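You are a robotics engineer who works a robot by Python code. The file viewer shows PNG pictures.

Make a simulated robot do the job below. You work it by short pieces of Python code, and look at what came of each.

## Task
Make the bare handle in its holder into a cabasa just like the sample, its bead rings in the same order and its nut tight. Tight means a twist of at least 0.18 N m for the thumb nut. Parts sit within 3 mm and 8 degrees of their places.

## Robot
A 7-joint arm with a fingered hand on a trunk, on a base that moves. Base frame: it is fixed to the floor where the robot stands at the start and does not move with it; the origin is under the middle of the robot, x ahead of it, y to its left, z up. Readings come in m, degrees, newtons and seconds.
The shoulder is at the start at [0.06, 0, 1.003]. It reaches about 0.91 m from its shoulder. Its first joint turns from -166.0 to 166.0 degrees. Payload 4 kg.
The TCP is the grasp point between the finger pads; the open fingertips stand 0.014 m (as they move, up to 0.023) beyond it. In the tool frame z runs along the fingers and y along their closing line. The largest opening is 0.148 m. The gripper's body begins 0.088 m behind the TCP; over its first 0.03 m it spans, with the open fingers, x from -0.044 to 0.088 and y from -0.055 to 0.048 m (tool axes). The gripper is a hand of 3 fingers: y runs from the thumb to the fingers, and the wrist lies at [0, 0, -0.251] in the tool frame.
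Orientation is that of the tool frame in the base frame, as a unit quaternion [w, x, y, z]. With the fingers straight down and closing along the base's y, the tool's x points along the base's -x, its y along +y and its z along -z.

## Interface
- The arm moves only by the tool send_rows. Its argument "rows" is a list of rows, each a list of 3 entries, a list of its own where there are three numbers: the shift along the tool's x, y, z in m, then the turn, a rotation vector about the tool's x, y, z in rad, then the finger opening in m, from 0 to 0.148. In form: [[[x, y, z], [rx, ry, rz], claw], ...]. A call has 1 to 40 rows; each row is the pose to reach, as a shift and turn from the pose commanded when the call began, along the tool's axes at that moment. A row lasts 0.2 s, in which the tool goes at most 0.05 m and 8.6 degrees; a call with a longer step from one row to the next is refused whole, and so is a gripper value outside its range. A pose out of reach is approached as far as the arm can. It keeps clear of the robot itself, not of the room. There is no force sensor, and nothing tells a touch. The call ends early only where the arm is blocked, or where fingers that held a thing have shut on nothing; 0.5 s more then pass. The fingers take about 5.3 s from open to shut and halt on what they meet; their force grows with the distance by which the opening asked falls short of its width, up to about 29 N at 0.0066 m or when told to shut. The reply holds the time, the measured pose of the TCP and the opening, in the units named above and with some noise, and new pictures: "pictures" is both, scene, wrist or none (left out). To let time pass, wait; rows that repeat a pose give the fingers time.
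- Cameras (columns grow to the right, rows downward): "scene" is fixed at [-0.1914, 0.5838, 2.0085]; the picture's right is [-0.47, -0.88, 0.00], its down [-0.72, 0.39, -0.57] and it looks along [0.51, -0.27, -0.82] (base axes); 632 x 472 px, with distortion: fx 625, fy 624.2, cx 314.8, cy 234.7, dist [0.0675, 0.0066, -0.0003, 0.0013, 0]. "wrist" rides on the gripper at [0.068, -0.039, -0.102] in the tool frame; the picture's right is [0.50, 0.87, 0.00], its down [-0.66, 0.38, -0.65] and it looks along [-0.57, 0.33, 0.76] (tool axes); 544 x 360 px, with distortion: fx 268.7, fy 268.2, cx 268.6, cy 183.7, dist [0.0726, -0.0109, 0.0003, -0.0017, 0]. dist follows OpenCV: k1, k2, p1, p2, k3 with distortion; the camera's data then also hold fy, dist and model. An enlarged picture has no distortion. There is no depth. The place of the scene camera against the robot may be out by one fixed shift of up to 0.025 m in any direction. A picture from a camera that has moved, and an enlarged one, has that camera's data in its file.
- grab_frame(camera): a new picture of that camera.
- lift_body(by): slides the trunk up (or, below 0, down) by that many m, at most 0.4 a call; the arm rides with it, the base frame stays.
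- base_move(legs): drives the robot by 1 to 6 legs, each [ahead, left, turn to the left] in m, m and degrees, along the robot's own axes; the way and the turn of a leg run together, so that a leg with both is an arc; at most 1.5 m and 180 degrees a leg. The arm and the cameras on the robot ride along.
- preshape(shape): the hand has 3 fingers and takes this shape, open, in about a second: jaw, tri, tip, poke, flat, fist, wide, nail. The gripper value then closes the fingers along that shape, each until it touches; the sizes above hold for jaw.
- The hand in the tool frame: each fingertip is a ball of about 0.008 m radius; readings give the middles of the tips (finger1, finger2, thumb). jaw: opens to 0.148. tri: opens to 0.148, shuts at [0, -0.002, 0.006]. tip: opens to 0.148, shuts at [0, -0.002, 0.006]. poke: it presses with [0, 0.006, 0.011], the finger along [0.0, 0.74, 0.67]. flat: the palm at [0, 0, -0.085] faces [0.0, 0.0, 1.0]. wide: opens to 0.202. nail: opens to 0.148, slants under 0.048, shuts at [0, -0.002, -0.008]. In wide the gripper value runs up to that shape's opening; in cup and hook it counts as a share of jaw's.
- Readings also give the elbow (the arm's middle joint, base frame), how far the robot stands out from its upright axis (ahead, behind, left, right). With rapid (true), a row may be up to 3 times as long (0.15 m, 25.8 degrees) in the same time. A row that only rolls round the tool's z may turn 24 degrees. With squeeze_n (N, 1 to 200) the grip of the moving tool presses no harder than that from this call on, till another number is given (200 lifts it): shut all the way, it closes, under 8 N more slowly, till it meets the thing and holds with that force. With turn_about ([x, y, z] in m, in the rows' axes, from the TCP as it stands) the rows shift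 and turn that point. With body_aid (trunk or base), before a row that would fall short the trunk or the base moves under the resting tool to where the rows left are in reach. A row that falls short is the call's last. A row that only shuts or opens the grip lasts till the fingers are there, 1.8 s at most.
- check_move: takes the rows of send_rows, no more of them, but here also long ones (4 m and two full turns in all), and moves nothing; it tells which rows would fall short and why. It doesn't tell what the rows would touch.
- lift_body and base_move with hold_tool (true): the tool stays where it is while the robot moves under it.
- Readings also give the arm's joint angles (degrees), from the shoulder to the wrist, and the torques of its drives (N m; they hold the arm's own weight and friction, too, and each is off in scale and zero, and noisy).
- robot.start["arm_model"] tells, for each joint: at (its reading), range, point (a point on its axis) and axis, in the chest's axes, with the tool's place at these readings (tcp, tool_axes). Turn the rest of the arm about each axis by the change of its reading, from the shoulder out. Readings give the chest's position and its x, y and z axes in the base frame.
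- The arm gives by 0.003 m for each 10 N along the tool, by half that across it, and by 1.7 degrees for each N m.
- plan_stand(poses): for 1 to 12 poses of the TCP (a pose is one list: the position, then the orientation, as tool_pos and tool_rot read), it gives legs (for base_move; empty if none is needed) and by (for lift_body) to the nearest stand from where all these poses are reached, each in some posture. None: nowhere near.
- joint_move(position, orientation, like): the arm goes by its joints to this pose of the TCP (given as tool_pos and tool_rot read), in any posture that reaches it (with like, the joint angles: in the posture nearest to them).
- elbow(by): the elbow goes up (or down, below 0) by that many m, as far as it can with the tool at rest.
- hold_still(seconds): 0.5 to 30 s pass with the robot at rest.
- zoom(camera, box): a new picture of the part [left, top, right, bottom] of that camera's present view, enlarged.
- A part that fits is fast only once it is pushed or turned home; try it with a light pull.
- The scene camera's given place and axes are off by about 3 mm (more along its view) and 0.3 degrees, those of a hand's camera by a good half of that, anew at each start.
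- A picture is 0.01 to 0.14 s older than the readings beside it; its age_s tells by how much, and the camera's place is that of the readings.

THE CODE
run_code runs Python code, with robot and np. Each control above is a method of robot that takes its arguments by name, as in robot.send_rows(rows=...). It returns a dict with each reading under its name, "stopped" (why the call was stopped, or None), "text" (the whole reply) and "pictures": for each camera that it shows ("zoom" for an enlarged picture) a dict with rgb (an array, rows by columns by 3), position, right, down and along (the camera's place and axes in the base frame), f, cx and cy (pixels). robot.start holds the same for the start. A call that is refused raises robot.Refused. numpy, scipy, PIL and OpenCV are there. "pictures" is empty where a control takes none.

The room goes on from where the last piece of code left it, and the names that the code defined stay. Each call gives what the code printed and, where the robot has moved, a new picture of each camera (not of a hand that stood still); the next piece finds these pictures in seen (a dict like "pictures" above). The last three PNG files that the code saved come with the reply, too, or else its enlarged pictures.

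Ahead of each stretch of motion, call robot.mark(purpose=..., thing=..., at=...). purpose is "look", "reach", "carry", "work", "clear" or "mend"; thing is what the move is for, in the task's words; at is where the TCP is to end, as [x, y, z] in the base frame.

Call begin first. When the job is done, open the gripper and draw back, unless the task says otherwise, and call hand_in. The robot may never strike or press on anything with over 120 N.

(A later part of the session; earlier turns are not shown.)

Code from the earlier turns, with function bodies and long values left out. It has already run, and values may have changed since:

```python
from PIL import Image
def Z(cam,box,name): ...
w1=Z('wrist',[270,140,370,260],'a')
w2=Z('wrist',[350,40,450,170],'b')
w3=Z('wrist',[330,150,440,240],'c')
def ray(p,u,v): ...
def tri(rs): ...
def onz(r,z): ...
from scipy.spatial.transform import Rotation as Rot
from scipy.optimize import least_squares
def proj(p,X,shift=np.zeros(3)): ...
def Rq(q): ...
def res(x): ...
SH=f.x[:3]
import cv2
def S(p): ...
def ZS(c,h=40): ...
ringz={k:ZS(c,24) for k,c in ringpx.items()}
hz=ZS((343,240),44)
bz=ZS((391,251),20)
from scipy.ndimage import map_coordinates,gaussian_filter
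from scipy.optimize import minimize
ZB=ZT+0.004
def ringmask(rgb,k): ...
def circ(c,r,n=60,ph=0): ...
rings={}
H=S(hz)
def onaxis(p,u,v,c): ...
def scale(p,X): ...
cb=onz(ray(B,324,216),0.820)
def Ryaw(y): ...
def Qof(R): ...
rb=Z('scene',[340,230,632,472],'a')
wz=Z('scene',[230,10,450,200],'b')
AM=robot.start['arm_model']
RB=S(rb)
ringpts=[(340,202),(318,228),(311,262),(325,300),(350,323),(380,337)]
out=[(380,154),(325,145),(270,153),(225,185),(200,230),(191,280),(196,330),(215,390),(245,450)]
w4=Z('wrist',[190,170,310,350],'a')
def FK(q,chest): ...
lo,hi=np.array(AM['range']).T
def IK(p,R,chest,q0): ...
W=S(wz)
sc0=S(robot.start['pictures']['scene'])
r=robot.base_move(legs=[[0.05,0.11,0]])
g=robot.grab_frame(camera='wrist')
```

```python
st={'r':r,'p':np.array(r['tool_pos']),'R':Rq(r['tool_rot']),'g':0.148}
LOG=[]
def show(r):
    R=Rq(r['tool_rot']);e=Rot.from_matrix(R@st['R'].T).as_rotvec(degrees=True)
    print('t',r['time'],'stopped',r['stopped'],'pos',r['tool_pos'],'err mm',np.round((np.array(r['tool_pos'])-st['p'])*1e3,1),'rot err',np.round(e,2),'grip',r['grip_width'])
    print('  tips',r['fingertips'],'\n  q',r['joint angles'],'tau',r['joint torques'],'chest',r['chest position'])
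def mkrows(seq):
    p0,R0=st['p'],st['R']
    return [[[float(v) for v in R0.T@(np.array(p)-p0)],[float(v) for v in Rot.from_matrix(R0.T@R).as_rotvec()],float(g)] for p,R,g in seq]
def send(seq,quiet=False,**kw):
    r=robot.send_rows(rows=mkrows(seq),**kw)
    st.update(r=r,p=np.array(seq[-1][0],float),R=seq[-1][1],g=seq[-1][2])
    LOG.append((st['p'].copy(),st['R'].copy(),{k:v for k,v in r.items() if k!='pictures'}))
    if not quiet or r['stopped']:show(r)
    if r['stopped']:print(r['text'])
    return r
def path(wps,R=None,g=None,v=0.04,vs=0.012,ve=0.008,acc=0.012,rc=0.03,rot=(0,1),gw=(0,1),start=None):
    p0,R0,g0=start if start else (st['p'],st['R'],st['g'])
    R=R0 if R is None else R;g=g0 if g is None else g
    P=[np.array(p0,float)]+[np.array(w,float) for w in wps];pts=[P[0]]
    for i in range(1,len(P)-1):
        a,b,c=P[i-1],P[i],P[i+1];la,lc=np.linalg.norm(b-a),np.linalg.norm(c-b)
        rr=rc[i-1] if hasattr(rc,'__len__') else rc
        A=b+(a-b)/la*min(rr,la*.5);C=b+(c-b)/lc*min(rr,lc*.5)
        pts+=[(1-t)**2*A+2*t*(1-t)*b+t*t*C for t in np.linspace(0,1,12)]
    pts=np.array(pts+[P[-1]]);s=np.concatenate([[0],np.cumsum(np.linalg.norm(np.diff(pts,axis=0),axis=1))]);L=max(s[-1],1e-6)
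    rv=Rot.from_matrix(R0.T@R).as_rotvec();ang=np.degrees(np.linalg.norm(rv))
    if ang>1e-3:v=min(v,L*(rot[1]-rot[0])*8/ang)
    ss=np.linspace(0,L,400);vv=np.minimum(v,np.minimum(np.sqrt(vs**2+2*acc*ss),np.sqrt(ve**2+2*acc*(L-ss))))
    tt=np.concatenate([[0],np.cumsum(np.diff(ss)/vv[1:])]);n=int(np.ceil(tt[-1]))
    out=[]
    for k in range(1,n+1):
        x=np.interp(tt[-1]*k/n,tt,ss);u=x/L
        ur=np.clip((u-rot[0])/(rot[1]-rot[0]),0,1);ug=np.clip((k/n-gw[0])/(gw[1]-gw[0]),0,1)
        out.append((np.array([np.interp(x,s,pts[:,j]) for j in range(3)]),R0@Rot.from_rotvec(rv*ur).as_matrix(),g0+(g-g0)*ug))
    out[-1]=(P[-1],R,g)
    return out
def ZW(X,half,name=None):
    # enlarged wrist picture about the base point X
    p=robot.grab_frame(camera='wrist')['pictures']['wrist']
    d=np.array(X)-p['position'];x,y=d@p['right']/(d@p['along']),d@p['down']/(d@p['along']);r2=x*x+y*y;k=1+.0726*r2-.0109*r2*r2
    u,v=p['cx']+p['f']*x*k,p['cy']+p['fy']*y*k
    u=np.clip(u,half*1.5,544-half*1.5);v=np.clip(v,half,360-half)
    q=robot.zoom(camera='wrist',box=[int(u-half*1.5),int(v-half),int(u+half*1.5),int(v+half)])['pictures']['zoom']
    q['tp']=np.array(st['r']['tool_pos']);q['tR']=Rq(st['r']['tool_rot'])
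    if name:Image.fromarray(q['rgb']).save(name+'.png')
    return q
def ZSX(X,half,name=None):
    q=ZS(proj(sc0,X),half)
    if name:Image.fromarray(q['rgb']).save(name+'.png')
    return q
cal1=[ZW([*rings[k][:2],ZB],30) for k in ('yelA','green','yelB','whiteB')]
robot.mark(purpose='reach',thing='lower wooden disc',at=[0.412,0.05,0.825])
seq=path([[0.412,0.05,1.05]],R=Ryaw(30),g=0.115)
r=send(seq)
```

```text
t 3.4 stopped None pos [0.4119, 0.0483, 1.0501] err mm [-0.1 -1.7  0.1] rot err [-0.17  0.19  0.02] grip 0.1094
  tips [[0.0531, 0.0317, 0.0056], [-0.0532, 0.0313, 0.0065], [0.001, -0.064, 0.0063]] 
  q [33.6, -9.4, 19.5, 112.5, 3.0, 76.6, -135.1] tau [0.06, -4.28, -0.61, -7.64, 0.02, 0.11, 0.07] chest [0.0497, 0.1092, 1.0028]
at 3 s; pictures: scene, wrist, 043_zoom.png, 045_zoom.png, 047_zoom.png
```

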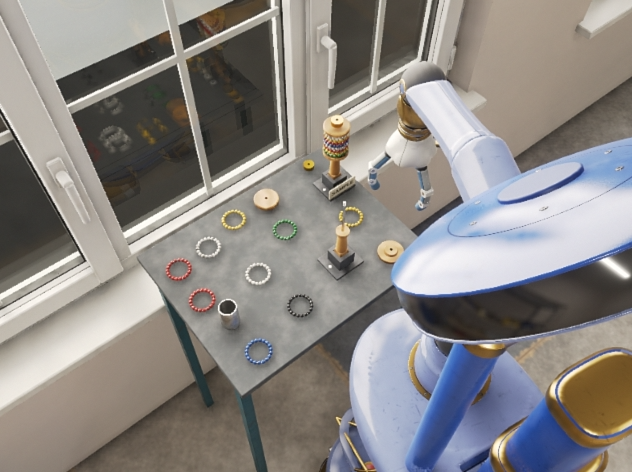

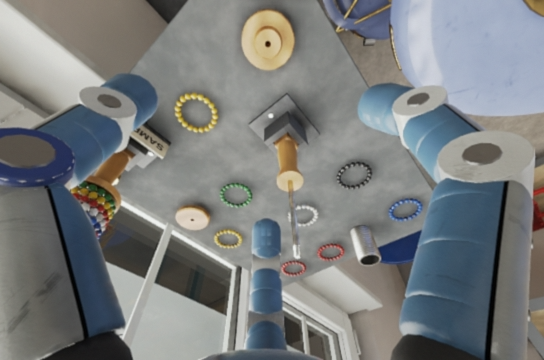

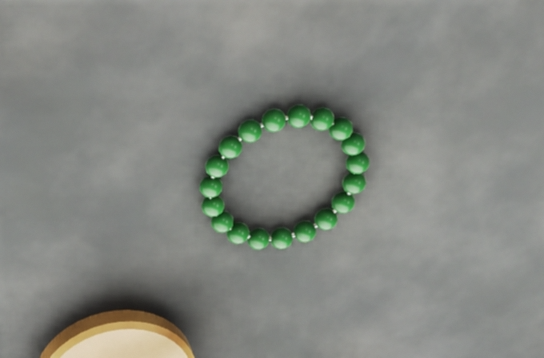

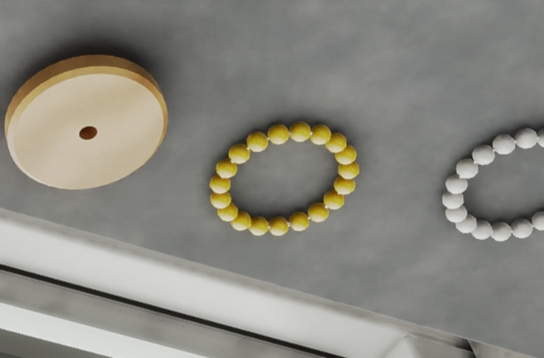

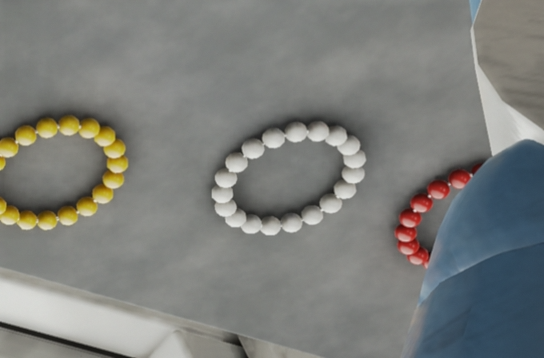

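```python
def fitring(q,k,c0=None):
    m=ringmask(q['rgb'],k).astype(float)
    c0=np.array([*rings[k][:2],ZB]) if c0 is None else c0
    s=0.002/scale(q,c0);m=gaussian_filter(m,s)
    def cost(x):
        uv=proj(q,circ([x[0]/1e3,x[1]/1e3,c0[2]],x[2]/1e3,19,x[3]/25))
        return -map_coordinates(m,[uv[:,1],uv[:,0]],order=1).mean()
    x0=np.array([c0[0]*1e3,c0[1]*1e3,24.8,np.radians(rings[k][3])*25])
    r=minimize(cost,x0,method='Nelder-Mead',options=dict(initial_simplex=np.vstack([x0,x0+np.eye(4)])))
    return np.array([r.x[0]/1e3,r.x[1]/1e3,c0[2]]),r.x[2],r.fun
OBS=[]  # (view id, picture, point name, pixel)
def addring(vid,q,k):
    c,rad,sc=fitring(q,k);print(vid,k,np.round((c[:2]-rings[k][:2])*1e3,1),round(rad,2),round(sc,2));OBS.append((vid,q,k,proj(q,c)))
for q in (w1,w2,w3):q['tp']=np.array(robot.start['tool_pos']);q['tR']=Rq(robot.start['tool_rot'])
addring(0,w2,'yelA');addring(0,w3,'green');addring(0,w3,'yelB')
for q,k in zip(cal1,('yelA','green','yelB','whiteB')):addring(1,q,k)
for k in ('yelA','green','yelB','redA','redB','blue'):addring(2,ZW([*rings[k][:2],ZB],30),k)
v2b=ZW(cb,36,'a');v2s=ZW([.448,.16,.922],30,'b');v2t=ZW([.448,.16,1.012],30,'c')
```

```text
0 yelA [-0.8 -0.9] 24.81 -0.86
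0 green [-0.1  0.4] 24.78 -0.67
0 yelB [-0.2  0.4] 24.59 -0.82
1 yelA [-2.4  1.1] 24.69 -0.84
1 green [-2.6  1.3] 24.67 -0.71
1 yelB [-3.1  0.7] 24.54 -0.81
1 whiteB [-2.6  2.9] 24.84 -0.78
2 yelA [-1.2  0.8] 24.79 -0.83
2 green [-0.4  1.6] 24.84 -0.71
2 yelB [-0.5  1.3] 24.66 -0.8
2 redA [0.6 2.4] 24.71 -0.82
2 redB [0.2 1.9] 24.62 -0.79
2 blue [0.3 2.5] 24.77 -0.82
at 3 s; pictures: a.png, b.png, c.png
```

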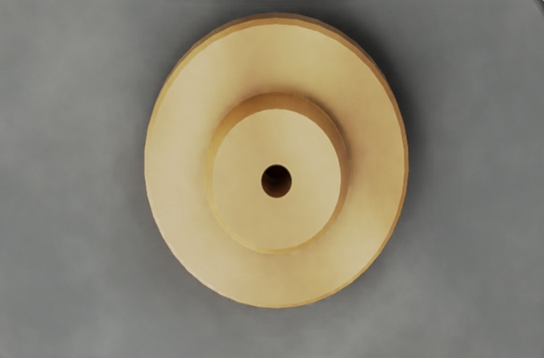

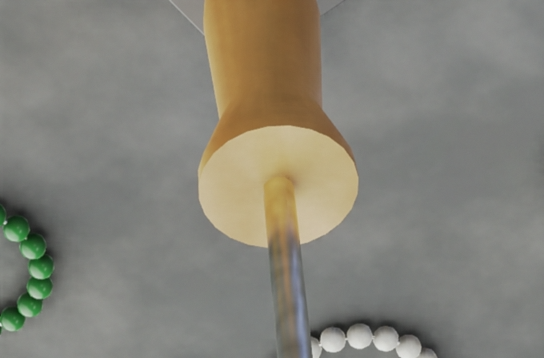

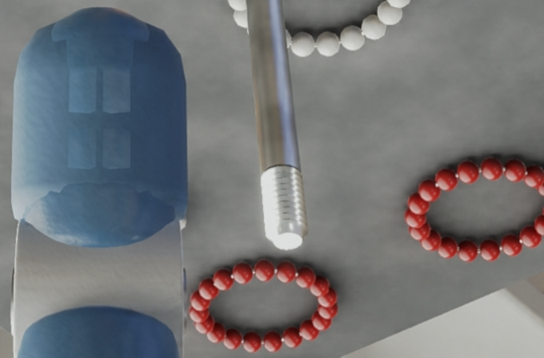

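```python
OBS+=[(2,v2b,'bot',np.array([276.5,181])),(2,v2s,'sh',np.array([278.5,185])),(2,v2t,'tip',np.array([287,240])),(0,w2,'bot',np.array([231,86.]))]
print(onz(ray(v2b,276.5,181),.82),tri([ray(v2s,278.5,185),ray(H,317,185.5)]),tri([ray(v2t,287,240),ray(H,327,32.5)]))
r=send(path([[0.4115,0.0505,0.86]],g=0.085))
v3b=ZW(cb,90,'a')
hb=ZSX([.41,.05,.92],45,'b')
```

```text
[0.4116 0.0508 0.82  ] (array([0.4468, 0.1599, 0.9233]), [array([-0.0003, -0.0001, -0.0001]), array([0.0003, 0.0001, 0.0001])]) (array([0.4468, 0.1601, 1.0211]), [array([-0.0007, -0.    , -0.0004]), array([0.0007, 0.    , 0.0004])])
t 5.3 stopped None pos [0.4093, 0.0513, 0.858] err mm [-2.2  0.8 -2. ] rot err [ 0.25 -0.05  0.02] grip 0.0792
  tips [[0.0395, 0.0229, 0.006], [-0.0399, 0.0229, 0.006], [-0.0001, -0.0488, 0.0061]] 
  q [30.3, 6.1, 19.9, 134.5, -2.9, 39.9, -128.3] tau [-0.11, -6.64, 0.54, -5.25, 0.0, -0.11, 0.07] chest [0.0498, 0.1092, 1.0028]
at 5 s; pictures: scene, wrist, a.png, b.png
```

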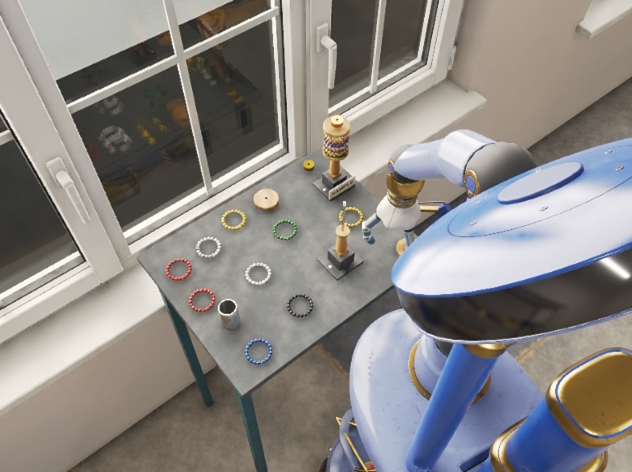

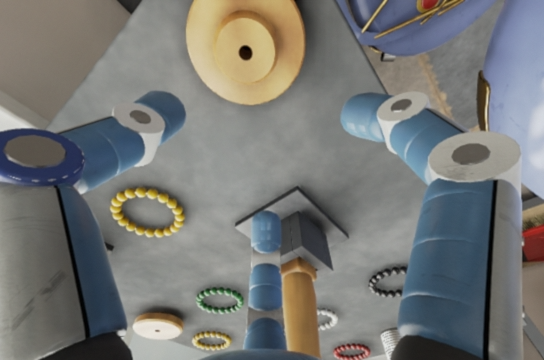

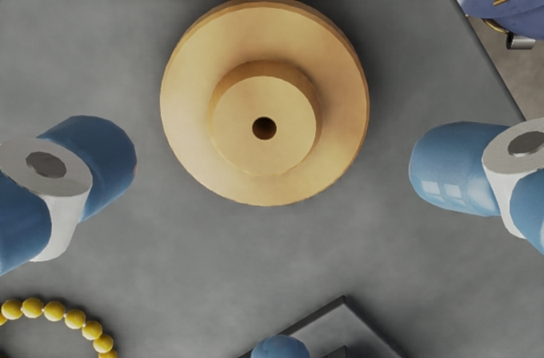

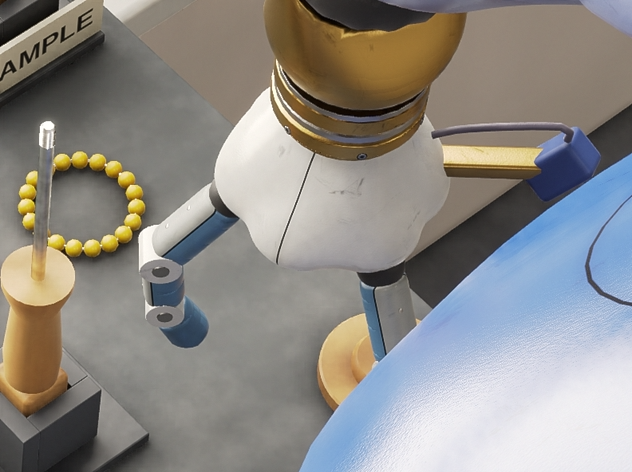

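```python
for k in ('yelA','green','yelB'):addring(3,ZW([*rings[k][:2],ZB],40),k)
OBS+=[(3,v3b,'bot',np.array([264.3,128]))]
SO=[(ringz[k],k,proj(S(ringz[k]),[*rings[k][:2],ZB])) for k in rings]+[(bz,'bot',np.array([324,216.])),(hz,'sh',np.array([317,185.5])),(hz,'tip',np.array([327,32.5]))]
PT0={k:np.array([*rings[k][:2],ZB]) for k in rings};PT0.update(bot=cb,sh=np.array([.447,.16,.923]),tip=np.array([.447,.16,1.02]))
def camS(p,x):
    q=dict(p);R=Rot.from_rotvec(x[3:6]).as_matrix();q['position']=np.array(p['position'])+x[:3]
    for k in('right','down','along'):q[k]=R@p[k]
    return q
def camW(p,m,e=np.zeros(6)):
    q=dict(p);tR=p['tR'];Re=Rot.from_rotvec(e[3:]).as_matrix();R=Re@Rot.from_rotvec(tR@m[3:]).as_matrix()
    q['position']=p['tp']+e[:3]+Re@(np.array(p['position'])-p['tp']+tR@m[:3])
    for k in('right','down','along'):q[k]=R@p[k]
    return q
def bundle():
    names=list(PT0);vids=sorted({o[0] for o in OBS})
    def un(x):
        return x[:6],x[6:12],{v:x[12+6*i:18+6*i] for i,v in enumerate(vids)},{k:x[12+6*len(vids)+3*i:15+6*len(vids)+3*i] for i,k in enumerate(names)}
    def res(x):
        s,m,E,P=un(x);r=[s[:3]/.015,s[3:]/.004,m[:3]/.0015,m[3:]/.0025]
        for v in vids:r+=[E[v][:3]/.001,E[v][3:]/.002]
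        for p,k,uv in SO:r.append((proj(camS(p,s),P[k])-uv)/p['f']/.00015)
        for v,p,k,uv in OBS:r.append((proj(camW(p,m,E[v]),P[k])-uv)/p['f']/.0008)
        zs_=np.array([P[k][2] for k in rings]);r.append((zs_-zs_.mean())/.00005);r.append((P['sh']-P['tip'])[:2]/.0002)
        return np.concatenate(r)
    x0=np.concatenate([SH,np.zeros(9+6*len(vids))]+[PT0[k] for k in names])
    f=least_squares(res,x0,x_scale=1e-3);sd=np.sqrt(np.diag(np.linalg.inv(f.jac.T@f.jac)))
    print('chi2',2*f.cost,len(f.fun)-len(x0));return un(f.x),un(sd)
(cS,cM,cE,PT),sd=bundle()
print('scene',cS,sd[0]);print('mount',cM,sd[1])
for v in cE:print(v,cE[v])
for k in PT:print(k,PT[k],sd[3][k])
print(robot.check_move(rows=[[[0,0,0.04],[0,0,0],0.08]])['text'])
for p_,R_,r_ in LOG:print(p_,r_['tool_pos'],FK(r_['joint angles'],np.array([.05,.11,1.003]))[0])
```

```text
3 yelA [-4.4  0.7] 24.33 -0.83
3 green [-4.8 -1.3] 24.35 -0.69
3 yelB [-6.7 -3.6] 24.05 -0.79
chi2 1100.2871659422804 41
scene [-0.0025 -0.017  -0.0075  0.0057  0.0034  0.0002] [0.0035 0.0048 0.0046 0.0021 0.0016 0.0024]
mount [-0.0014 -0.0022 -0.0001 -0.0053 -0.0025 -0.0013] [0.0013 0.0013 0.0015 0.0016 0.0015 0.0021]
0 [-0.0014 -0.0026 -0.0005 -0.0007 -0.0042  0.0083]
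1 [-0.0005  0.0008 -0.0008 -0.0009  0.001  -0.0034]
2 [-0.0021 -0.0046  0.      0.0021 -0.0047  0.0067]
3 [ 0.004   0.0065  0.0013  0.0016  0.0091 -0.0104]
green [0.5815 0.232  0.809 ] [0.0019 0.0021 0.0021]
yelA [0.5397 0.0793 0.809 ] [0.0017 0.0017 0.0021]
yelB [0.6643 0.325  0.8089] [0.0023 0.0025 0.0021]
whiteB [0.6215 0.4087 0.809 ] [0.0022 0.0027 0.0021]
whiteA [0.5033 0.3385 0.809 ] [0.0018 0.0025 0.0021]
redB [0.597  0.4898 0.809 ] [0.0022 0.003  0.0021]
redA [0.4998 0.4739 0.809 ] [0.002  0.003  0.0021]
blue [0.3336 0.4174 0.809 ] [0.0017 0.0027 0.0021]
black [0.3854 0.2943 0.809 ] [0.0016 0.0023 0.0021]
bot [0.4139 0.0464 0.8137] [0.0015 0.0016 0.0022]
sh [0.4477 0.1582 0.9225] [0.0016 0.0019 0.0019]
tip [0.4476 0.1581 1.021 ] [0.0016 0.0019 0.0017]
every row is in reach
fingertips at the last pose, as now bent (base frame): [[0.362, 0.049, 0.814], [0.436, 0.091, 0.814], [0.437, 0.006, 0.814]]
[0.412 0.05  1.05 ] [0.4119, 0.0483, 1.0501] [0.4103 0.049  1.0496]
[0.4115 0.0505 0.86  ] [0.4093, 0.0513, 0.858] [0.4088 0.0517 0.8585]
at 5 s; pictures: scene, wrist, 074_zoom.png, 076_zoom.png, 078_zoom.png
```

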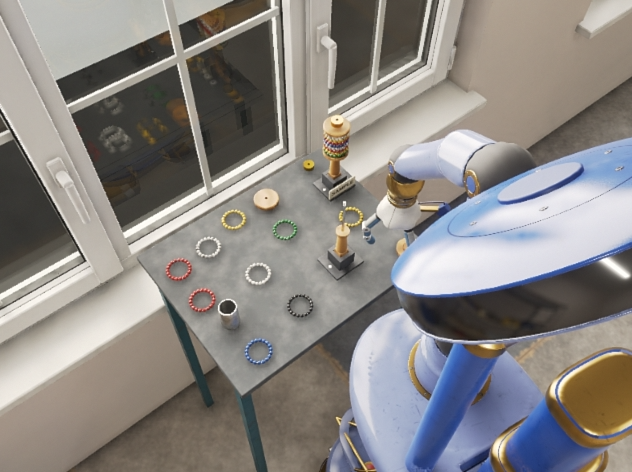

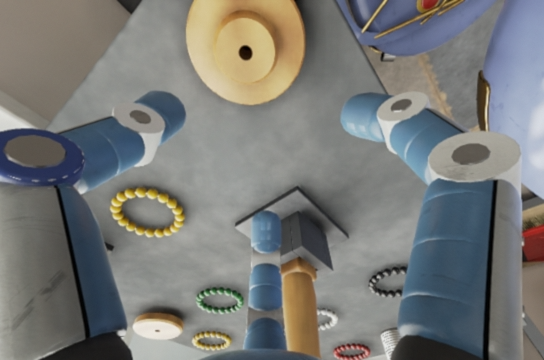

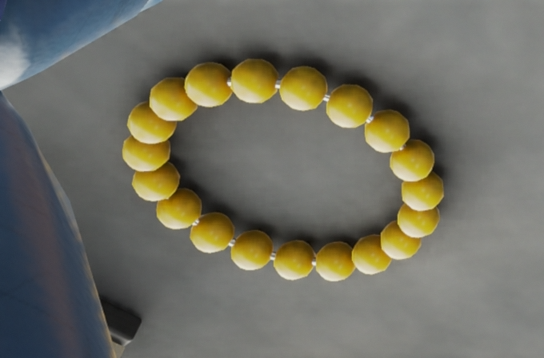

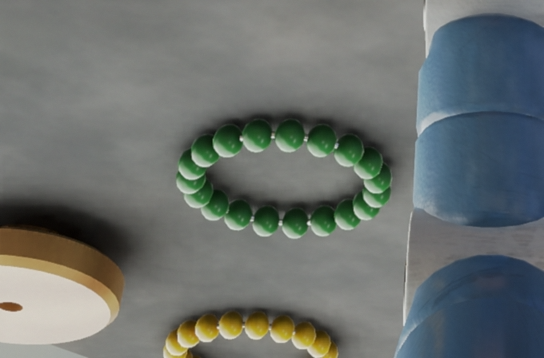

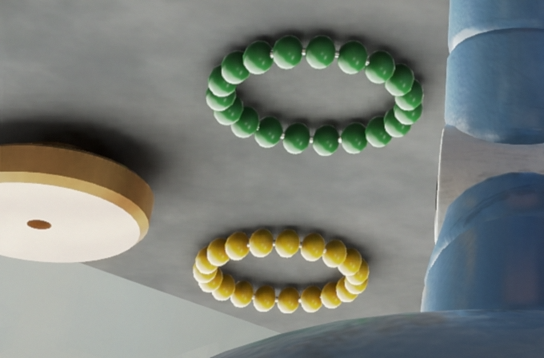

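```python
print({k:(v if k!='rgb' else v.shape) for k,v in v3b.items()})
print(onz(ray(v3b,264.3,128),.82))
p=seen['wrist'];K=np.array([[p['f'],0,p['cx']],[0,p['fy'],p['cy']],[0,0,1]])
u=cv2.undistortPoints(np.array([[[245.,52]]]),K,np.array(p['dist']),P=K)[0,0];print(onz(ray(p,*u),.82))
for v,p,k,uv in OBS:print(v,k,np.round((proj(camW(p,cM,cE[v]),PT[k])-uv)/p['f']*1e3,1),np.round((proj(p,PT0[k])-uv)/p['f']*1e3,1))
v3c=ZW(cb,40,'a');print(v3c['f'],v3c['cx'],v3c['cy'],v3c['position'])
```

```text
{'position': array([ 0.3699, -0.016 ,  0.9596]), 'right': array([-0.8661,  0.4998,  0.0037]), 'down': array([0.379 , 0.652 , 0.6566]), 'along': array([ 0.3258,  0.5702, -0.7542]), 'f': 542.6, 'cx': 285.8, 'cy': 291.0, 'age_s': 0.117, 'rgb': (358, 544, 3), 'tp': array([0.4093, 0.0513, 0.858 ]), 'tR': array([[-0.8659, -0.5003,  0.0009],
       [-0.5003,  0.8659,  0.0044],
       [-0.003 ,  0.0033, -1.    ]])}
[0.406 0.036 0.82 ]
[0.3982 0.0116 0.82  ]
0 yelA [7.5 2.6] [0.3 1.8]
0 green [0.9 1.4] [-0.6 -0.1]
0 yelB [-1.5  0.7] [-0.6 -0. ]
1 yelA [ 1.7 -0.3] [-4.7  3.2]
1 green [-0.7  0.1] [-5.   2.5]
1 yelB [-0.2  1. ] [-4.3  2.8]
1 whiteB [-0.8 -0.9] [-6.4  0.9]
2 yelA [6.7 6.7] [-4.  -0.3]
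2 green [0.6 1.3] [-2.6 -1.8]
2 yelB [-0.8 -0.2] [-2. -1.]
2 redA [-1.  -0.1] [-0.6 -2.4]
2 redB [-1.6 -0.7] [-1.1 -1.5]
2 blue [0.2 2.5] [-0.5 -3.3]
2 bot [-5.5 -7.1] [-2.1 -2.3]
2 sh [-0.1  0. ] [ 0.2 -1.2]
2 tip [ 0.8 -0.8] [ 1.1 -6.5]
0 bot [-6.5 -4.3] [ 1.8 -0.9]
3 yelA [-7.7 -9. ] [-16.4   5. ]
3 green [ 1.8 -1.9] [-9.5  5.1]
3 yelB [3.8 3.2] [-7.7  6.1]
3 bot [3.1 6.7] [14.8 91. ]
1214.0 301.0 433.6 [ 0.3699 -0.016   0.9596]
at 5 s; pictures: a.png
```

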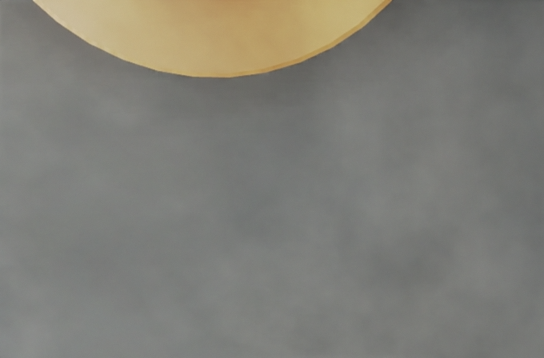

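```python
OBS=[o for o in OBS if not(o[0]==3 and o[2]=='bot')]
(cS,cM,cE,PT),sd=bundle()
print('scene',cS,sd[0]);print('mount',cM,sd[1])
for v in cE:print(v,cE[v])
for k in PT:print(k,PT[k],sd[3][k])
v3c=ZW([.398,.0116,.82],55,'a')
def darkblob(q,uv,rad,thr=None):
    g=q['rgb'].astype(float).max(2);yy,xx=np.mgrid[:g.shape[0],:g.shape[1]];win=(xx-uv[0])**2+(yy-uv[1])**2<rad**2
    thr=thr or 0.72*np.percentile(g[win],80)
    n,lab,stt,cen=cv2.connectedComponentsWithStats(((g<thr)&win).astype(np.uint8));i=1+np.argmax(stt[1:,4])
    cn_=max(cv2.findContours((lab==i).astype(np.uint8),cv2.RETR_EXTERNAL,cv2.CHAIN_APPROX_NONE)[0],key=len)
    e=cv2.fitEllipse(cn_);return np.array(e[0]),e[1]
uv,ax=darkblob(v3c,proj(v3c,[.398,.0116,.82]),40);print(uv,ax,onz(ray(v3c,*uv),PT['bot'][2]),onz(ray(camW(v3c,cM,cE[3]),*uv),PT['bot'][2]))
Z('scene',[130,140,440,400],'b');
```

```text
chi2 20.474943791357788 39
scene [-0.0016 -0.0058 -0.0051  0.0009  0.0068 -0.0003] [0.0035 0.0049 0.0047 0.0021 0.0016 0.0024]
mount [ 0.0004  0.0001 -0.0001  0.0007 -0.0012 -0.0005] [0.0013 0.0013 0.0015 0.0016 0.0015 0.0021]
0 [-0.0007  0.0003  0.0004  0.0004  0.0006  0.0002]
1 [ 0.0007  0.0002  0.0002 -0.     -0.0015 -0.0015]
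2 [-0.0004  0.0004 -0.0007 -0.0007 -0.      0.0014]
3 [ 0.0005 -0.0008  0.0002  0.     -0.0004  0.0001]
green [0.5825 0.2354 0.8029] [0.002  0.0022 0.0022]
yelA [0.5412 0.0799 0.8028] [0.0018 0.0017 0.0022]
yelB [0.6657 0.329  0.8028] [0.0023 0.0026 0.0022]
whiteB [0.6227 0.4128 0.8029] [0.0023 0.0029 0.0022]
whiteA [0.5043 0.3422 0.8028] [0.0019 0.0025 0.0022]
redB [0.5983 0.4943 0.8028] [0.0023 0.0032 0.0022]
redA [0.5007 0.4783 0.8028] [0.002  0.0031 0.0022]
blue [0.3339 0.4217 0.8028] [0.0018 0.0028 0.0022]
black [0.386  0.2976 0.8028] [0.0016 0.0024 0.0022]
bot [0.4115 0.0515 0.8167] [0.0015 0.0016 0.0022]
sh [0.4473 0.1623 0.9204] [0.0016 0.0019 0.002 ]
tip [0.4473 0.1624 1.0193] [0.0016 0.0019 0.0018]
[271.1833 167.2303] (44.93174743652344, 48.9588737487793) [0.3989 0.0126 0.8167] [0.3992 0.0118 0.8167]
at 5 s; pictures: a.png, b.png
```

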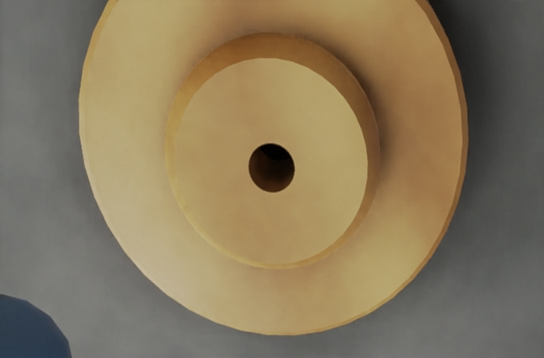

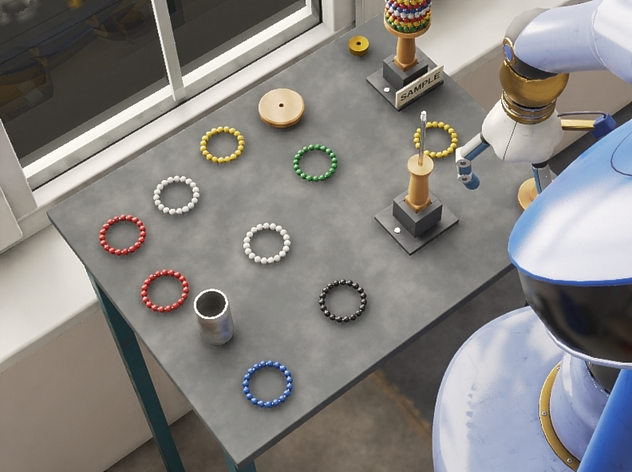

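```python
GC=np.array([0,-0.002,0])
def tcp_for(c,R): return np.array(c,float)-R@GC
off=np.array([0.0017,0,0.0015])
tgt=tcp_for([0.3992,0.012,0.8155],Ryaw(30))
robot.mark(purpose='reach',thing='lower wooden disc',at=list(map(float,tgt)))
r=send(path([tgt+off+[0,0,0.033],tgt+off],g=0.078,v=0.02,ve=0.004,acc=0.008,rc=0.02))
v4=ZW([.399,.012,.817],60,'a')
uv,ax=darkblob(v4,proj(v4,[.399,.012,.817]),45);print(uv,ax,onz(ray(v4,*uv),.817))
```

```text
t 6.8 stopped None pos [0.3995, 0.0132, 0.8158] err mm [-0.4 -0.5 -1.2] rot err [ 0.25 -0.05  0.02] grip 0.0782
  tips [[0.0407, 0.0227, 0.0063], [-0.041, 0.0236, 0.0065], [0.0, -0.0471, 0.0053]] 
  q [33.5, 12.6, 15.9, 136.6, -6.1, 31.5, -132.8] tau [-0.47, -7.73, 0.82, -4.26, -0.04, -0.05, 0.07] chest [0.0498, 0.1091, 1.0028]
[261.2274 139.7021] (7.170358657836914, 26.549161911010742) [0.3966 0.0047 0.817 ]
at 7 s; pictures: scene, wrist, a.png
```

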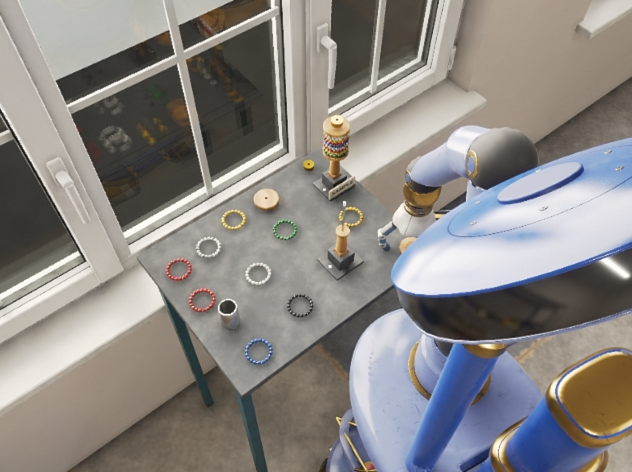

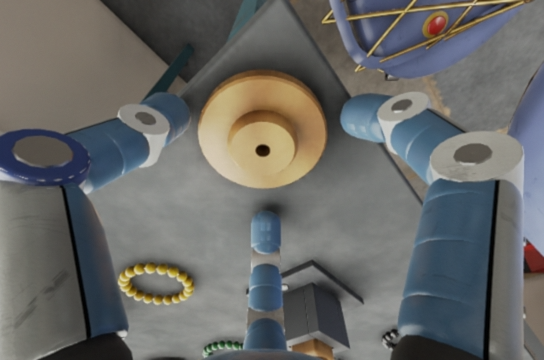

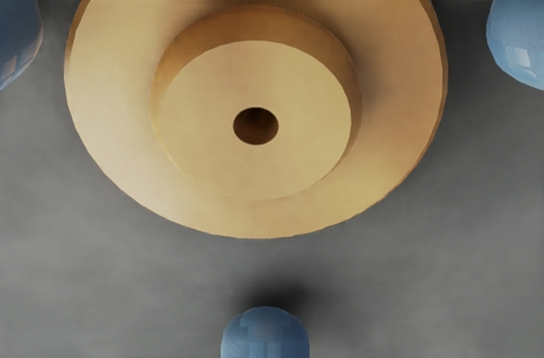

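```python
import time
uv,ax=darkblob(v4,(256,126),45);print(uv,ax,onz(ray(v4,*uv),.817), 'depth by width',.06*v4['f']/383,(onz(ray(v4,*uv),.817)-[0,0,.008]-v4['position'])@v4['along'])
for i in range(3):
    v4=ZW([.396,.003,.817],60,'a')
    uv,ax=darkblob(v4,proj(v4,[.396,.003,.817]),60);print(uv,ax,onz(ray(v4,*uv),.817));time.sleep(0.15)
print('v3c depth by width',.06*v3c['f']/389,(np.array([.3989,.0126,.809])-v3c['position'])@v3c['along'])
```

```text
[255.2823 125.5106] (37.226585388183594, 44.6761360168457) [0.3961 0.002  0.817 ] depth by width 0.12601566579634463 0.12567294516129296
[269.8958 175.9229] (37.59843826293945, 44.663734436035156) [0.3961 0.002  0.817 ]
[269.8985 175.907 ] (37.55341339111328, 44.68061065673828) [0.3961 0.002  0.817 ]
[269.8897 175.8949] (37.578468322753906, 44.68338394165039) [0.3961 0.002  0.817 ]
v3c depth by width 0.13853984575835476 0.13932635999999995
at 7 s; pictures: a.png
```

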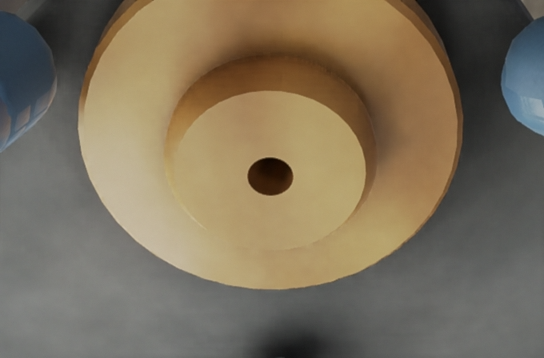

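```python
d=np.array([-0.0044,-0.0095,-0.0012])
robot.mark(purpose='reach',thing='lower wooden disc',at=[0.3951,0.0037,0.8146])
p0=st['p'].copy();R=st['R']
r=send([(p0+d*[.6,.6,0],R,0.078),(p0+d,R,0.072),(p0+d,R,0.05)],squeeze_n=12)
v5=ZW([.396,.003,.815],75,'a')
def intool(q,X):return q['tR'].T@(np.array(X)-q['tp'])
uv,ax=darkblob(v5,proj(v5,[.396,.003,.817]),50);X=onz(ray(v5,*uv),.817);print(uv,ax,X,intool(v5,X))
```

```text
t 8.9 stopped None pos [0.3955, 0.0028, 0.8155] err mm [ 0.  -1.4 -0.3] rot err [ 0.25 -0.05  0.02] grip 0.0542
  tips [[0.0299, 0.0166, 0.0044], [-0.0306, 0.0188, 0.0051], [-0.0002, -0.033, 0.0052]] 
  q [35.0, 12.7, 15.4, 136.8, -6.0, 31.1, -134.8] tau [-0.39, -7.36, 0.28, -4.51, 0.01, 0.0, 0.06] chest [0.0498, 0.1092, 1.0028]
[271.9051 190.9713] (26.049163818359375, 33.535770416259766) [0.3966 0.004  0.817 ] [-0.0015  0.0005 -0.0015]
at 9 s; pictures: scene, wrist, a.png
```

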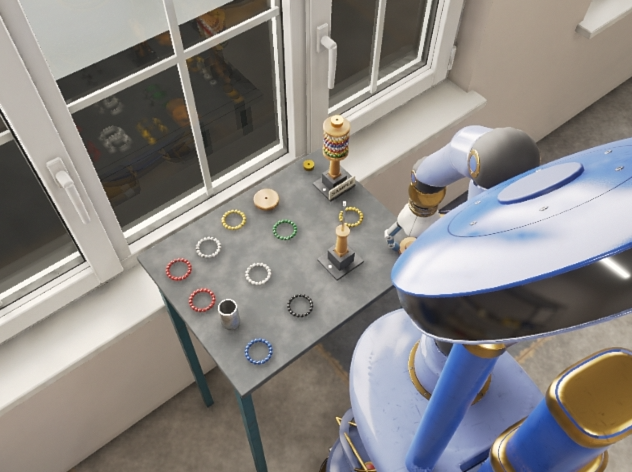

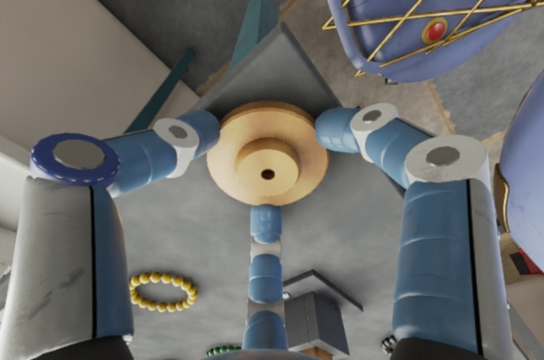

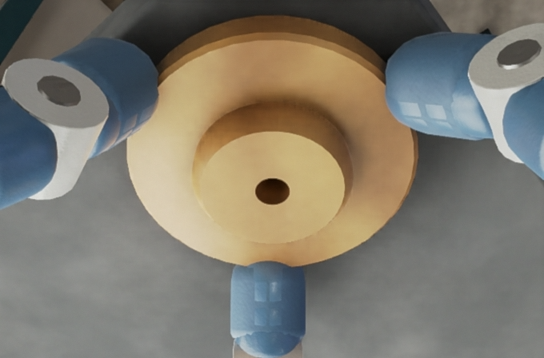

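```python
robot.mark(purpose='mend',thing='lower wooden disc',at=[0.3955,0.003,0.812])
p0=st['p'].copy();d=np.array([0,0.0005,-0.0035])
r=send([(p0,R,0.064),(p0+d,R,0.066)])
r=send([(p0+d,R,0.05)])
v5=ZW([.396,.003,.815],75,'a')
uv,ax=darkblob(v5,proj(v5,[.396,.003,.817]),50);X=onz(ray(v5,*uv),.817);print(uv,ax,X,intool(v5,X))
```

```text
t 10.6 stopped None pos [0.3953, 0.0033, 0.8151] err mm [-0.2 -1.4  2.8] rot err [ 0.17 -0.19  0.02] grip 0.0647
  tips [[0.0346, 0.0201, 0.0042], [-0.0345, 0.0197, 0.0047], [0.0005, -0.0385, 0.0061]] 
  q [35.1, 12.7, 15.4, 137.0, -5.9, 30.8, -135.0] tau [0.2, -5.45, 0.64, -1.8, 0.04, 0.28, -0.05] chest [0.0496, 0.1092, 1.0029]
t 12.0 stopped None pos [0.3964, 0.0026, 0.8137] err mm [ 0.9 -2.1  1.4] rot err [ 0.25 -0.05  0.02] grip 0.0547
  tips [[0.0316, 0.0183, 0.0056], [-0.0315, 0.0178, 0.0048], [-0.0003, -0.032, 0.0049]] 
  q [35.0, 12.7, 15.4, 137.0, -6.0, 31.0, -134.8] tau [-0.41, -5.3, 0.17, -2.48, -0.11, -0.18, 0.1] chest [0.0495, 0.1093, 1.0028]
[282.2332 189.6785] (26.06526756286621, 33.669410705566406) [0.3947 0.0046 0.817 ] [ 0.0005  0.0026 -0.0033]
at 12 s; pictures: scene, wrist, a.png
```

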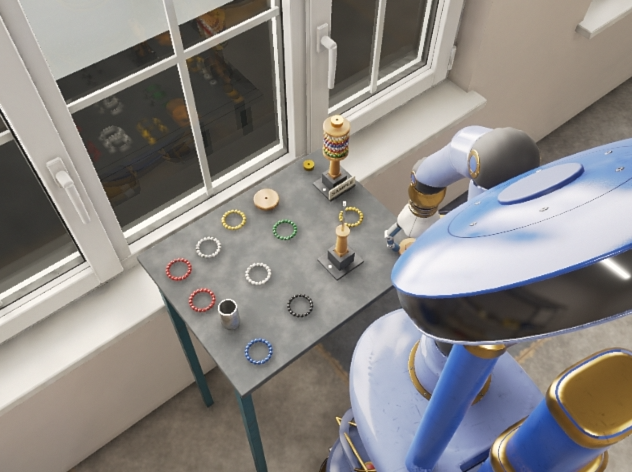

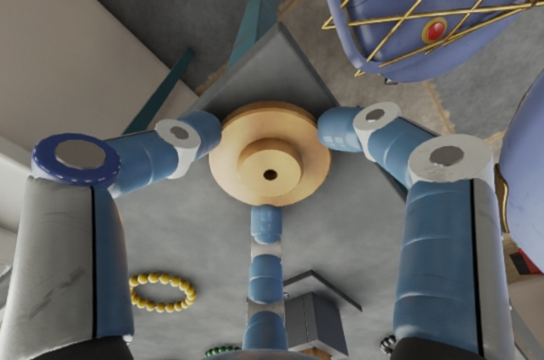

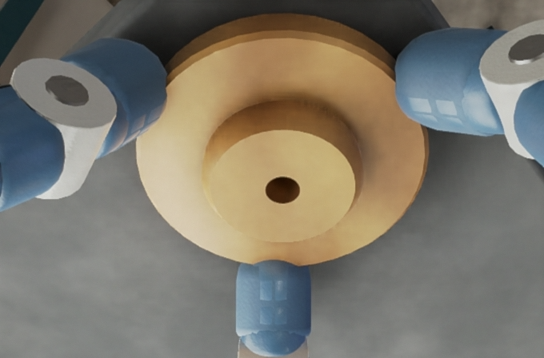

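```python
robot.mark(purpose='carry',thing='lower wooden disc',at=[0.447,0.162,0.936])
p0=st['p'].copy()
r=send(path([p0+[0.002,0.004,0.033]],v=0.01,vs=0.004,acc=0.004))
v6=ZW(np.array(r['tool_pos']),75,'a')
uv,ax=darkblob(v6,(275,190),50);print(uv,ax,(uv-[v6['cx'],v6['cy']])/v6['f'],(np.array([282.23,189.68])-[v5['cx'],v5['cy']])/v5['f'])
```

```text
t 13.2 stopped None pos [0.3969, 0.0065, 0.8458] err mm [-0.6 -2.2  0.5] rot err [ 0.14 -0.08  0.02] grip 0.0545
  tips [[0.0316, 0.0183, 0.0056], [-0.0315, 0.0178, 0.0048], [-0.0003, -0.032, 0.0049]] 
  q [35.5, 7.7, 16.5, 135.6, -3.3, 37.0, -136.5] tau [-0.86, -6.8, 0.69, -5.38, 0.04, 0.09, 0.06] chest [0.0498, 0.1091, 1.0028]
[284.744  196.3345] (25.98676872253418, 33.561153411865234) [ 0.006  -0.0345] [ 0.0058 -0.034 ]
at 13 s; pictures: scene, wrist, a.png
```

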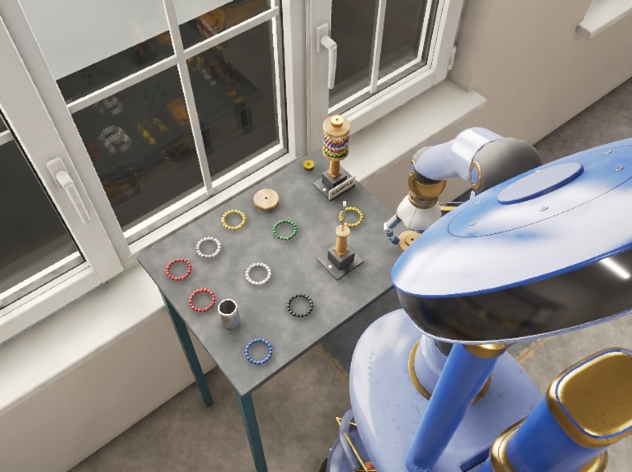

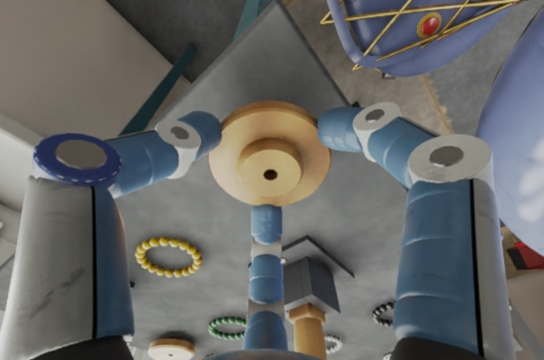

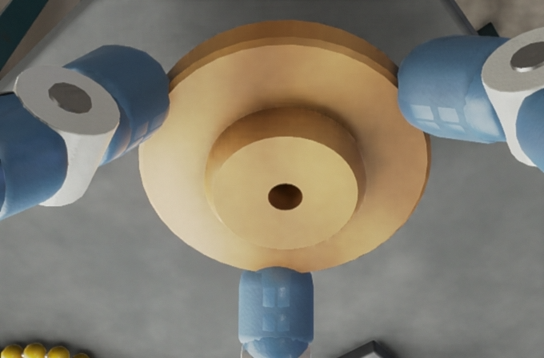

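```python
ROD=np.array([0.4471,0.1613])
off=np.array([0.0008,0.0014,0.0])
r=send(path([[0.405,0.04,1.06],[ROD[0]+off[0],ROD[1]+off[1],1.06],[ROD[0]+off[0],ROD[1]+off[1],1.042]],rc=[0.09,0.02],ve=0.005))
def lookrod(zh):
    tp=np.array(st['r']['tool_pos'])
    a=ZW([ROD[0],ROD[1],0.921],30,'a');b=ZW([tp[0],tp[1],zh],40,'b');c=ZSX([ROD[0],ROD[1],0.99],40,'c');return a,b,c
va,vb,vc=lookrod(1.046)
```

```text
t 15.8 stopped None pos [0.45, 0.1603, 1.0423] err mm [ 2.1 -2.4  0.3] rot err [0.22 0.06 0.02] grip 0.0545
  tips [[0.0316, 0.0183, 0.0056], [-0.0315, 0.0178, 0.0048], [-0.0003, -0.032, 0.0049]] 
  q [27.4, -3.2, 34.2, 107.4, 2.0, 75.2, -113.7] tau [-0.12, -5.22, -0.5, -7.06, 0.03, -0.05, 0.0] chest [0.0499, 0.1092, 1.0023]
at 16 s; pictures: scene, wrist, a.png, b.png, c.png
```

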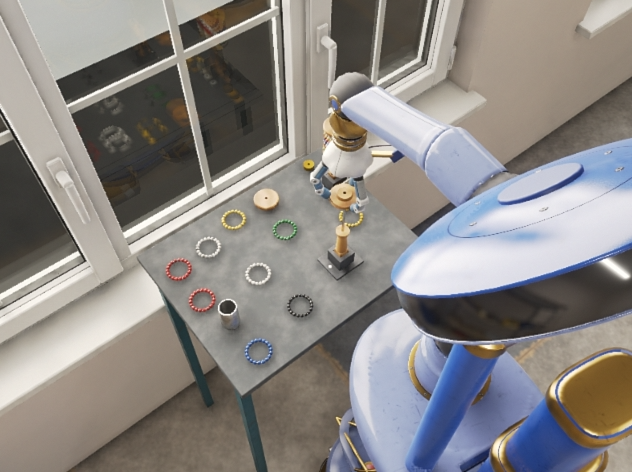

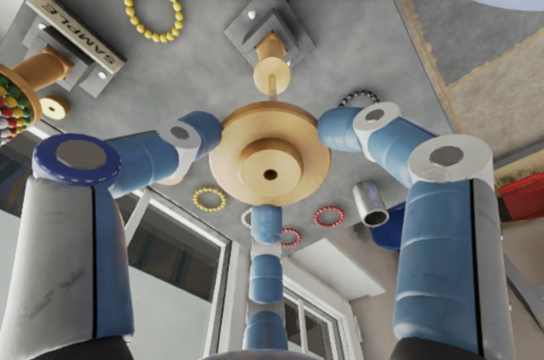

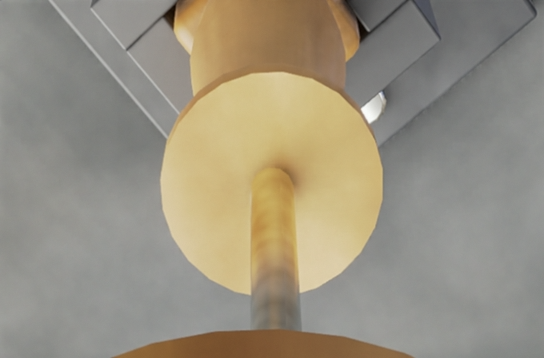

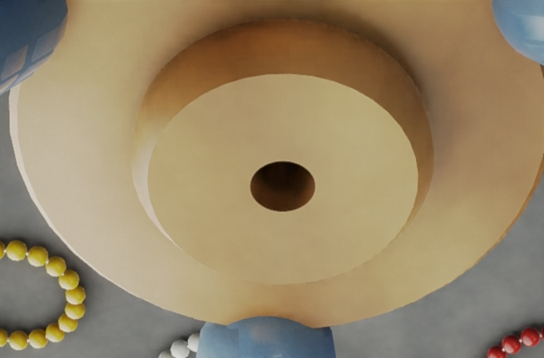

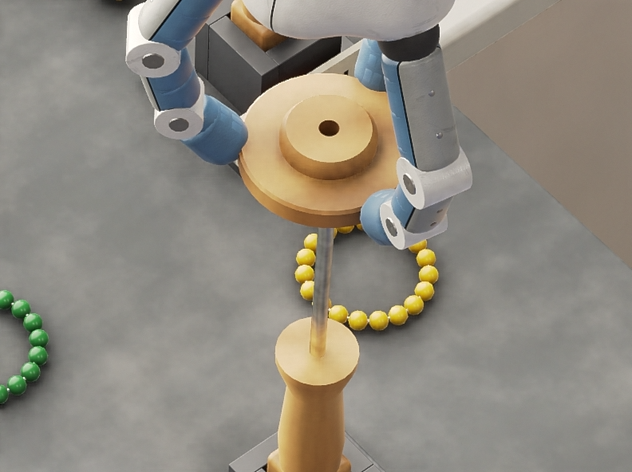

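```python
def fitcirc(q,c,rad,w=0.0012,fixr=False,n=120,draw=None,it=3,mask=None):
    c=np.array(c,float);img=gaussian_filter(q['rgb'].astype(float),(0.8,0.8,0));a=np.arange(n)*2*np.pi/n;D=np.stack([np.cos(a),np.sin(a),0*a],1)
    if mask is not None:D=D[mask(np.degrees(a))]
    for k in range(it):
        ts=np.linspace(-w,w,41);P=c+D[:,None]*(rad+ts)[None,:,None];uv=proj(q,P)
        ok=(uv[...,0].min(1)>1)&(uv[...,1].min(1)>1)&(uv[...,0].max(1)<img.shape[1]-2)&(uv[...,1].max(1)<img.shape[0]-2)
        pr=np.stack([map_coordinates(img[...,j],[uv[...,1],uv[...,0]],order=3,mode='nearest') for j in range(3)],-1)
        g=np.linalg.norm(np.gradient(pr,axis=1),axis=2);i=g.argmax(1);E=P[np.arange(len(D)),i][ok&(i>0)&(i<40)]
        f=least_squares(lambda x:(np.linalg.norm(E[:,:2]-x[:2],axis=1)-(rad if fixr else x[2]))*1e3,[c[0],c[1],rad],loss='cauchy',f_scale=0.1,x_scale=1e-3)
        c[:2]=f.x[:2];rad=rad if fixr else f.x[2];w*=0.7
    if draw:
        im=q['rgb'].copy()
        for u in proj(q,circ(c,rad,60)):cv2.circle(im,(int(round(u[0])),int(round(u[1]))),1,(255,0,255),-1)
        Image.fromarray(im).save(draw+'.png')
    return c,rad,float(np.mean(np.abs(f.fun)<0.2))
SC=lambda p:camS(p,cS)
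WC=lambda p:camW(p,cM)
def cray(q,uv,z,rad,**k):
    c,r_,ok=fitcirc(q,onz(ray(q,*uv),z),rad,**k);print('   circ',c,round(r_*2e3,2),round(ok,2));return ray(q,*proj(q,c))
sh_w=cray(WC(va),(272,183),.921,.015);sh_s=cray(SC(vc),(317,351.5),.921,.015)
ho_w=cray(WC(vb),(282.5,186),1.046,.0034);ho_s=cray(SC(vc),(329,128),1.046,.0034)
A,e=tri([sh_w,sh_s]);print(A,e);Bh,e=tri([ho_w,ho_s]);print(Bh,e);print('hole - shoulder mm',(Bh-A)*1e3)
print('tip lateral in scene',onaxis(SC(hz),327,32.5,onz(sh_s,A[2])))
print('hole in tool',intool(vb,Bh))
```

```text
circ [0.4476 0.1622 0.921 ] 29.84 0.9
   circ [0.4475 0.1624 0.921 ] 30.09 0.95
   circ [0.4495 0.1613 1.046 ] 6.76 1.0
   circ [0.45   0.1622 1.046 ] 6.74 1.0
[0.4477 0.1623 0.9208] [array([-0., -0., -0.]), array([0., 0., 0.])]
[0.45   0.1619 1.0454] [array([0.0002, 0.0001, 0.0001]), array([-0.0002, -0.0001, -0.0001])]
hole - shoulder mm [  2.3743  -0.3968 124.6282]
tip lateral in scene (np.float64(1.0187147784967268), array([ 0.,  0., -0.]))
hole in tool [-0.0008  0.0014 -0.0031]
at 16 s; pictures: none, as the robot has not moved
```

```python
RODS=A.copy()
def measure(zh,hr=0.0034,save=True,shoulder=True):
    tp=np.array(st['r']['tool_pos']);tR=Rq(st['r']['tool_rot']);g=tp+tR@st['hole']
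    b=ZW(g,40,'b' if save else None);c=ZSX([ROD[0],ROD[1],0.995],40,'c' if save else None)
    uvb,_=darkblob(b,proj(WC(b),g),60);uvc,_=darkblob(c,proj(SC(c),g),22)
    hw=cray(WC(b),uvb,zh,hr);hs=cray(SC(c),uvc,zh,hr);Bh,e=tri([hw,hs]);print('hole',Bh,e[0],'in tool',intool(b,Bh))
    A=RODS
    if shoulder:
        a=ZW(RODS,30,'a' if save else None)
        A,e=tri([cray(WC(a),proj(WC(a),RODS),.921,.015,w=0.002,it=4),sh_s]);print('shoulder',A,e[0])
    print('hole - rod mm',(Bh-A)*1e3);return Bh-A
st['hole']=np.array([-0.0008,0.0014,-0.0031])
p0=st['p'].copy();R=st['R']
r=send([(p0+[-0.002,0.0004,-0.003],R,0.05),(p0+[-0.0024,0.0004,-0.005],R,0.05)])
d=measure(1.0404)
```

```text
t 16.7 stopped None pos [0.4466, 0.1609, 1.038] err mm [ 1.1 -2.2  1. ] rot err [0.33 0.09 0.02] grip 0.0545
  tips [[0.0316, 0.0183, 0.0056], [-0.0315, 0.0178, 0.0048], [-0.0003, -0.032, 0.0049]] 
  q [27.3, -3.8, 34.1, 108.8, 2.4, 74.3, -113.9] tau [-0.51, -4.74, -0.38, -6.96, -0.03, -0.08, 0.08] chest [0.0498, 0.1092, 1.0023]
   circ [0.4469 0.1636 1.0404] 6.9 1.0
   circ [0.4466 0.1634 1.0404] 6.76 1.0
hole [0.4467 0.1634 1.0406] [-0.0001 -0.     -0.0001] in tool [-0.0013  0.0021 -0.0025]
   circ [0.448  0.1617 0.921 ] 29.99 0.91
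shoulder [0.4481 0.162  0.92  ] [-0. -0. -0.]
hole - rod mm [ -1.4837   1.3985 120.5559]
at 17 s; pictures: scene, wrist, b.png, c.png, a.png
```

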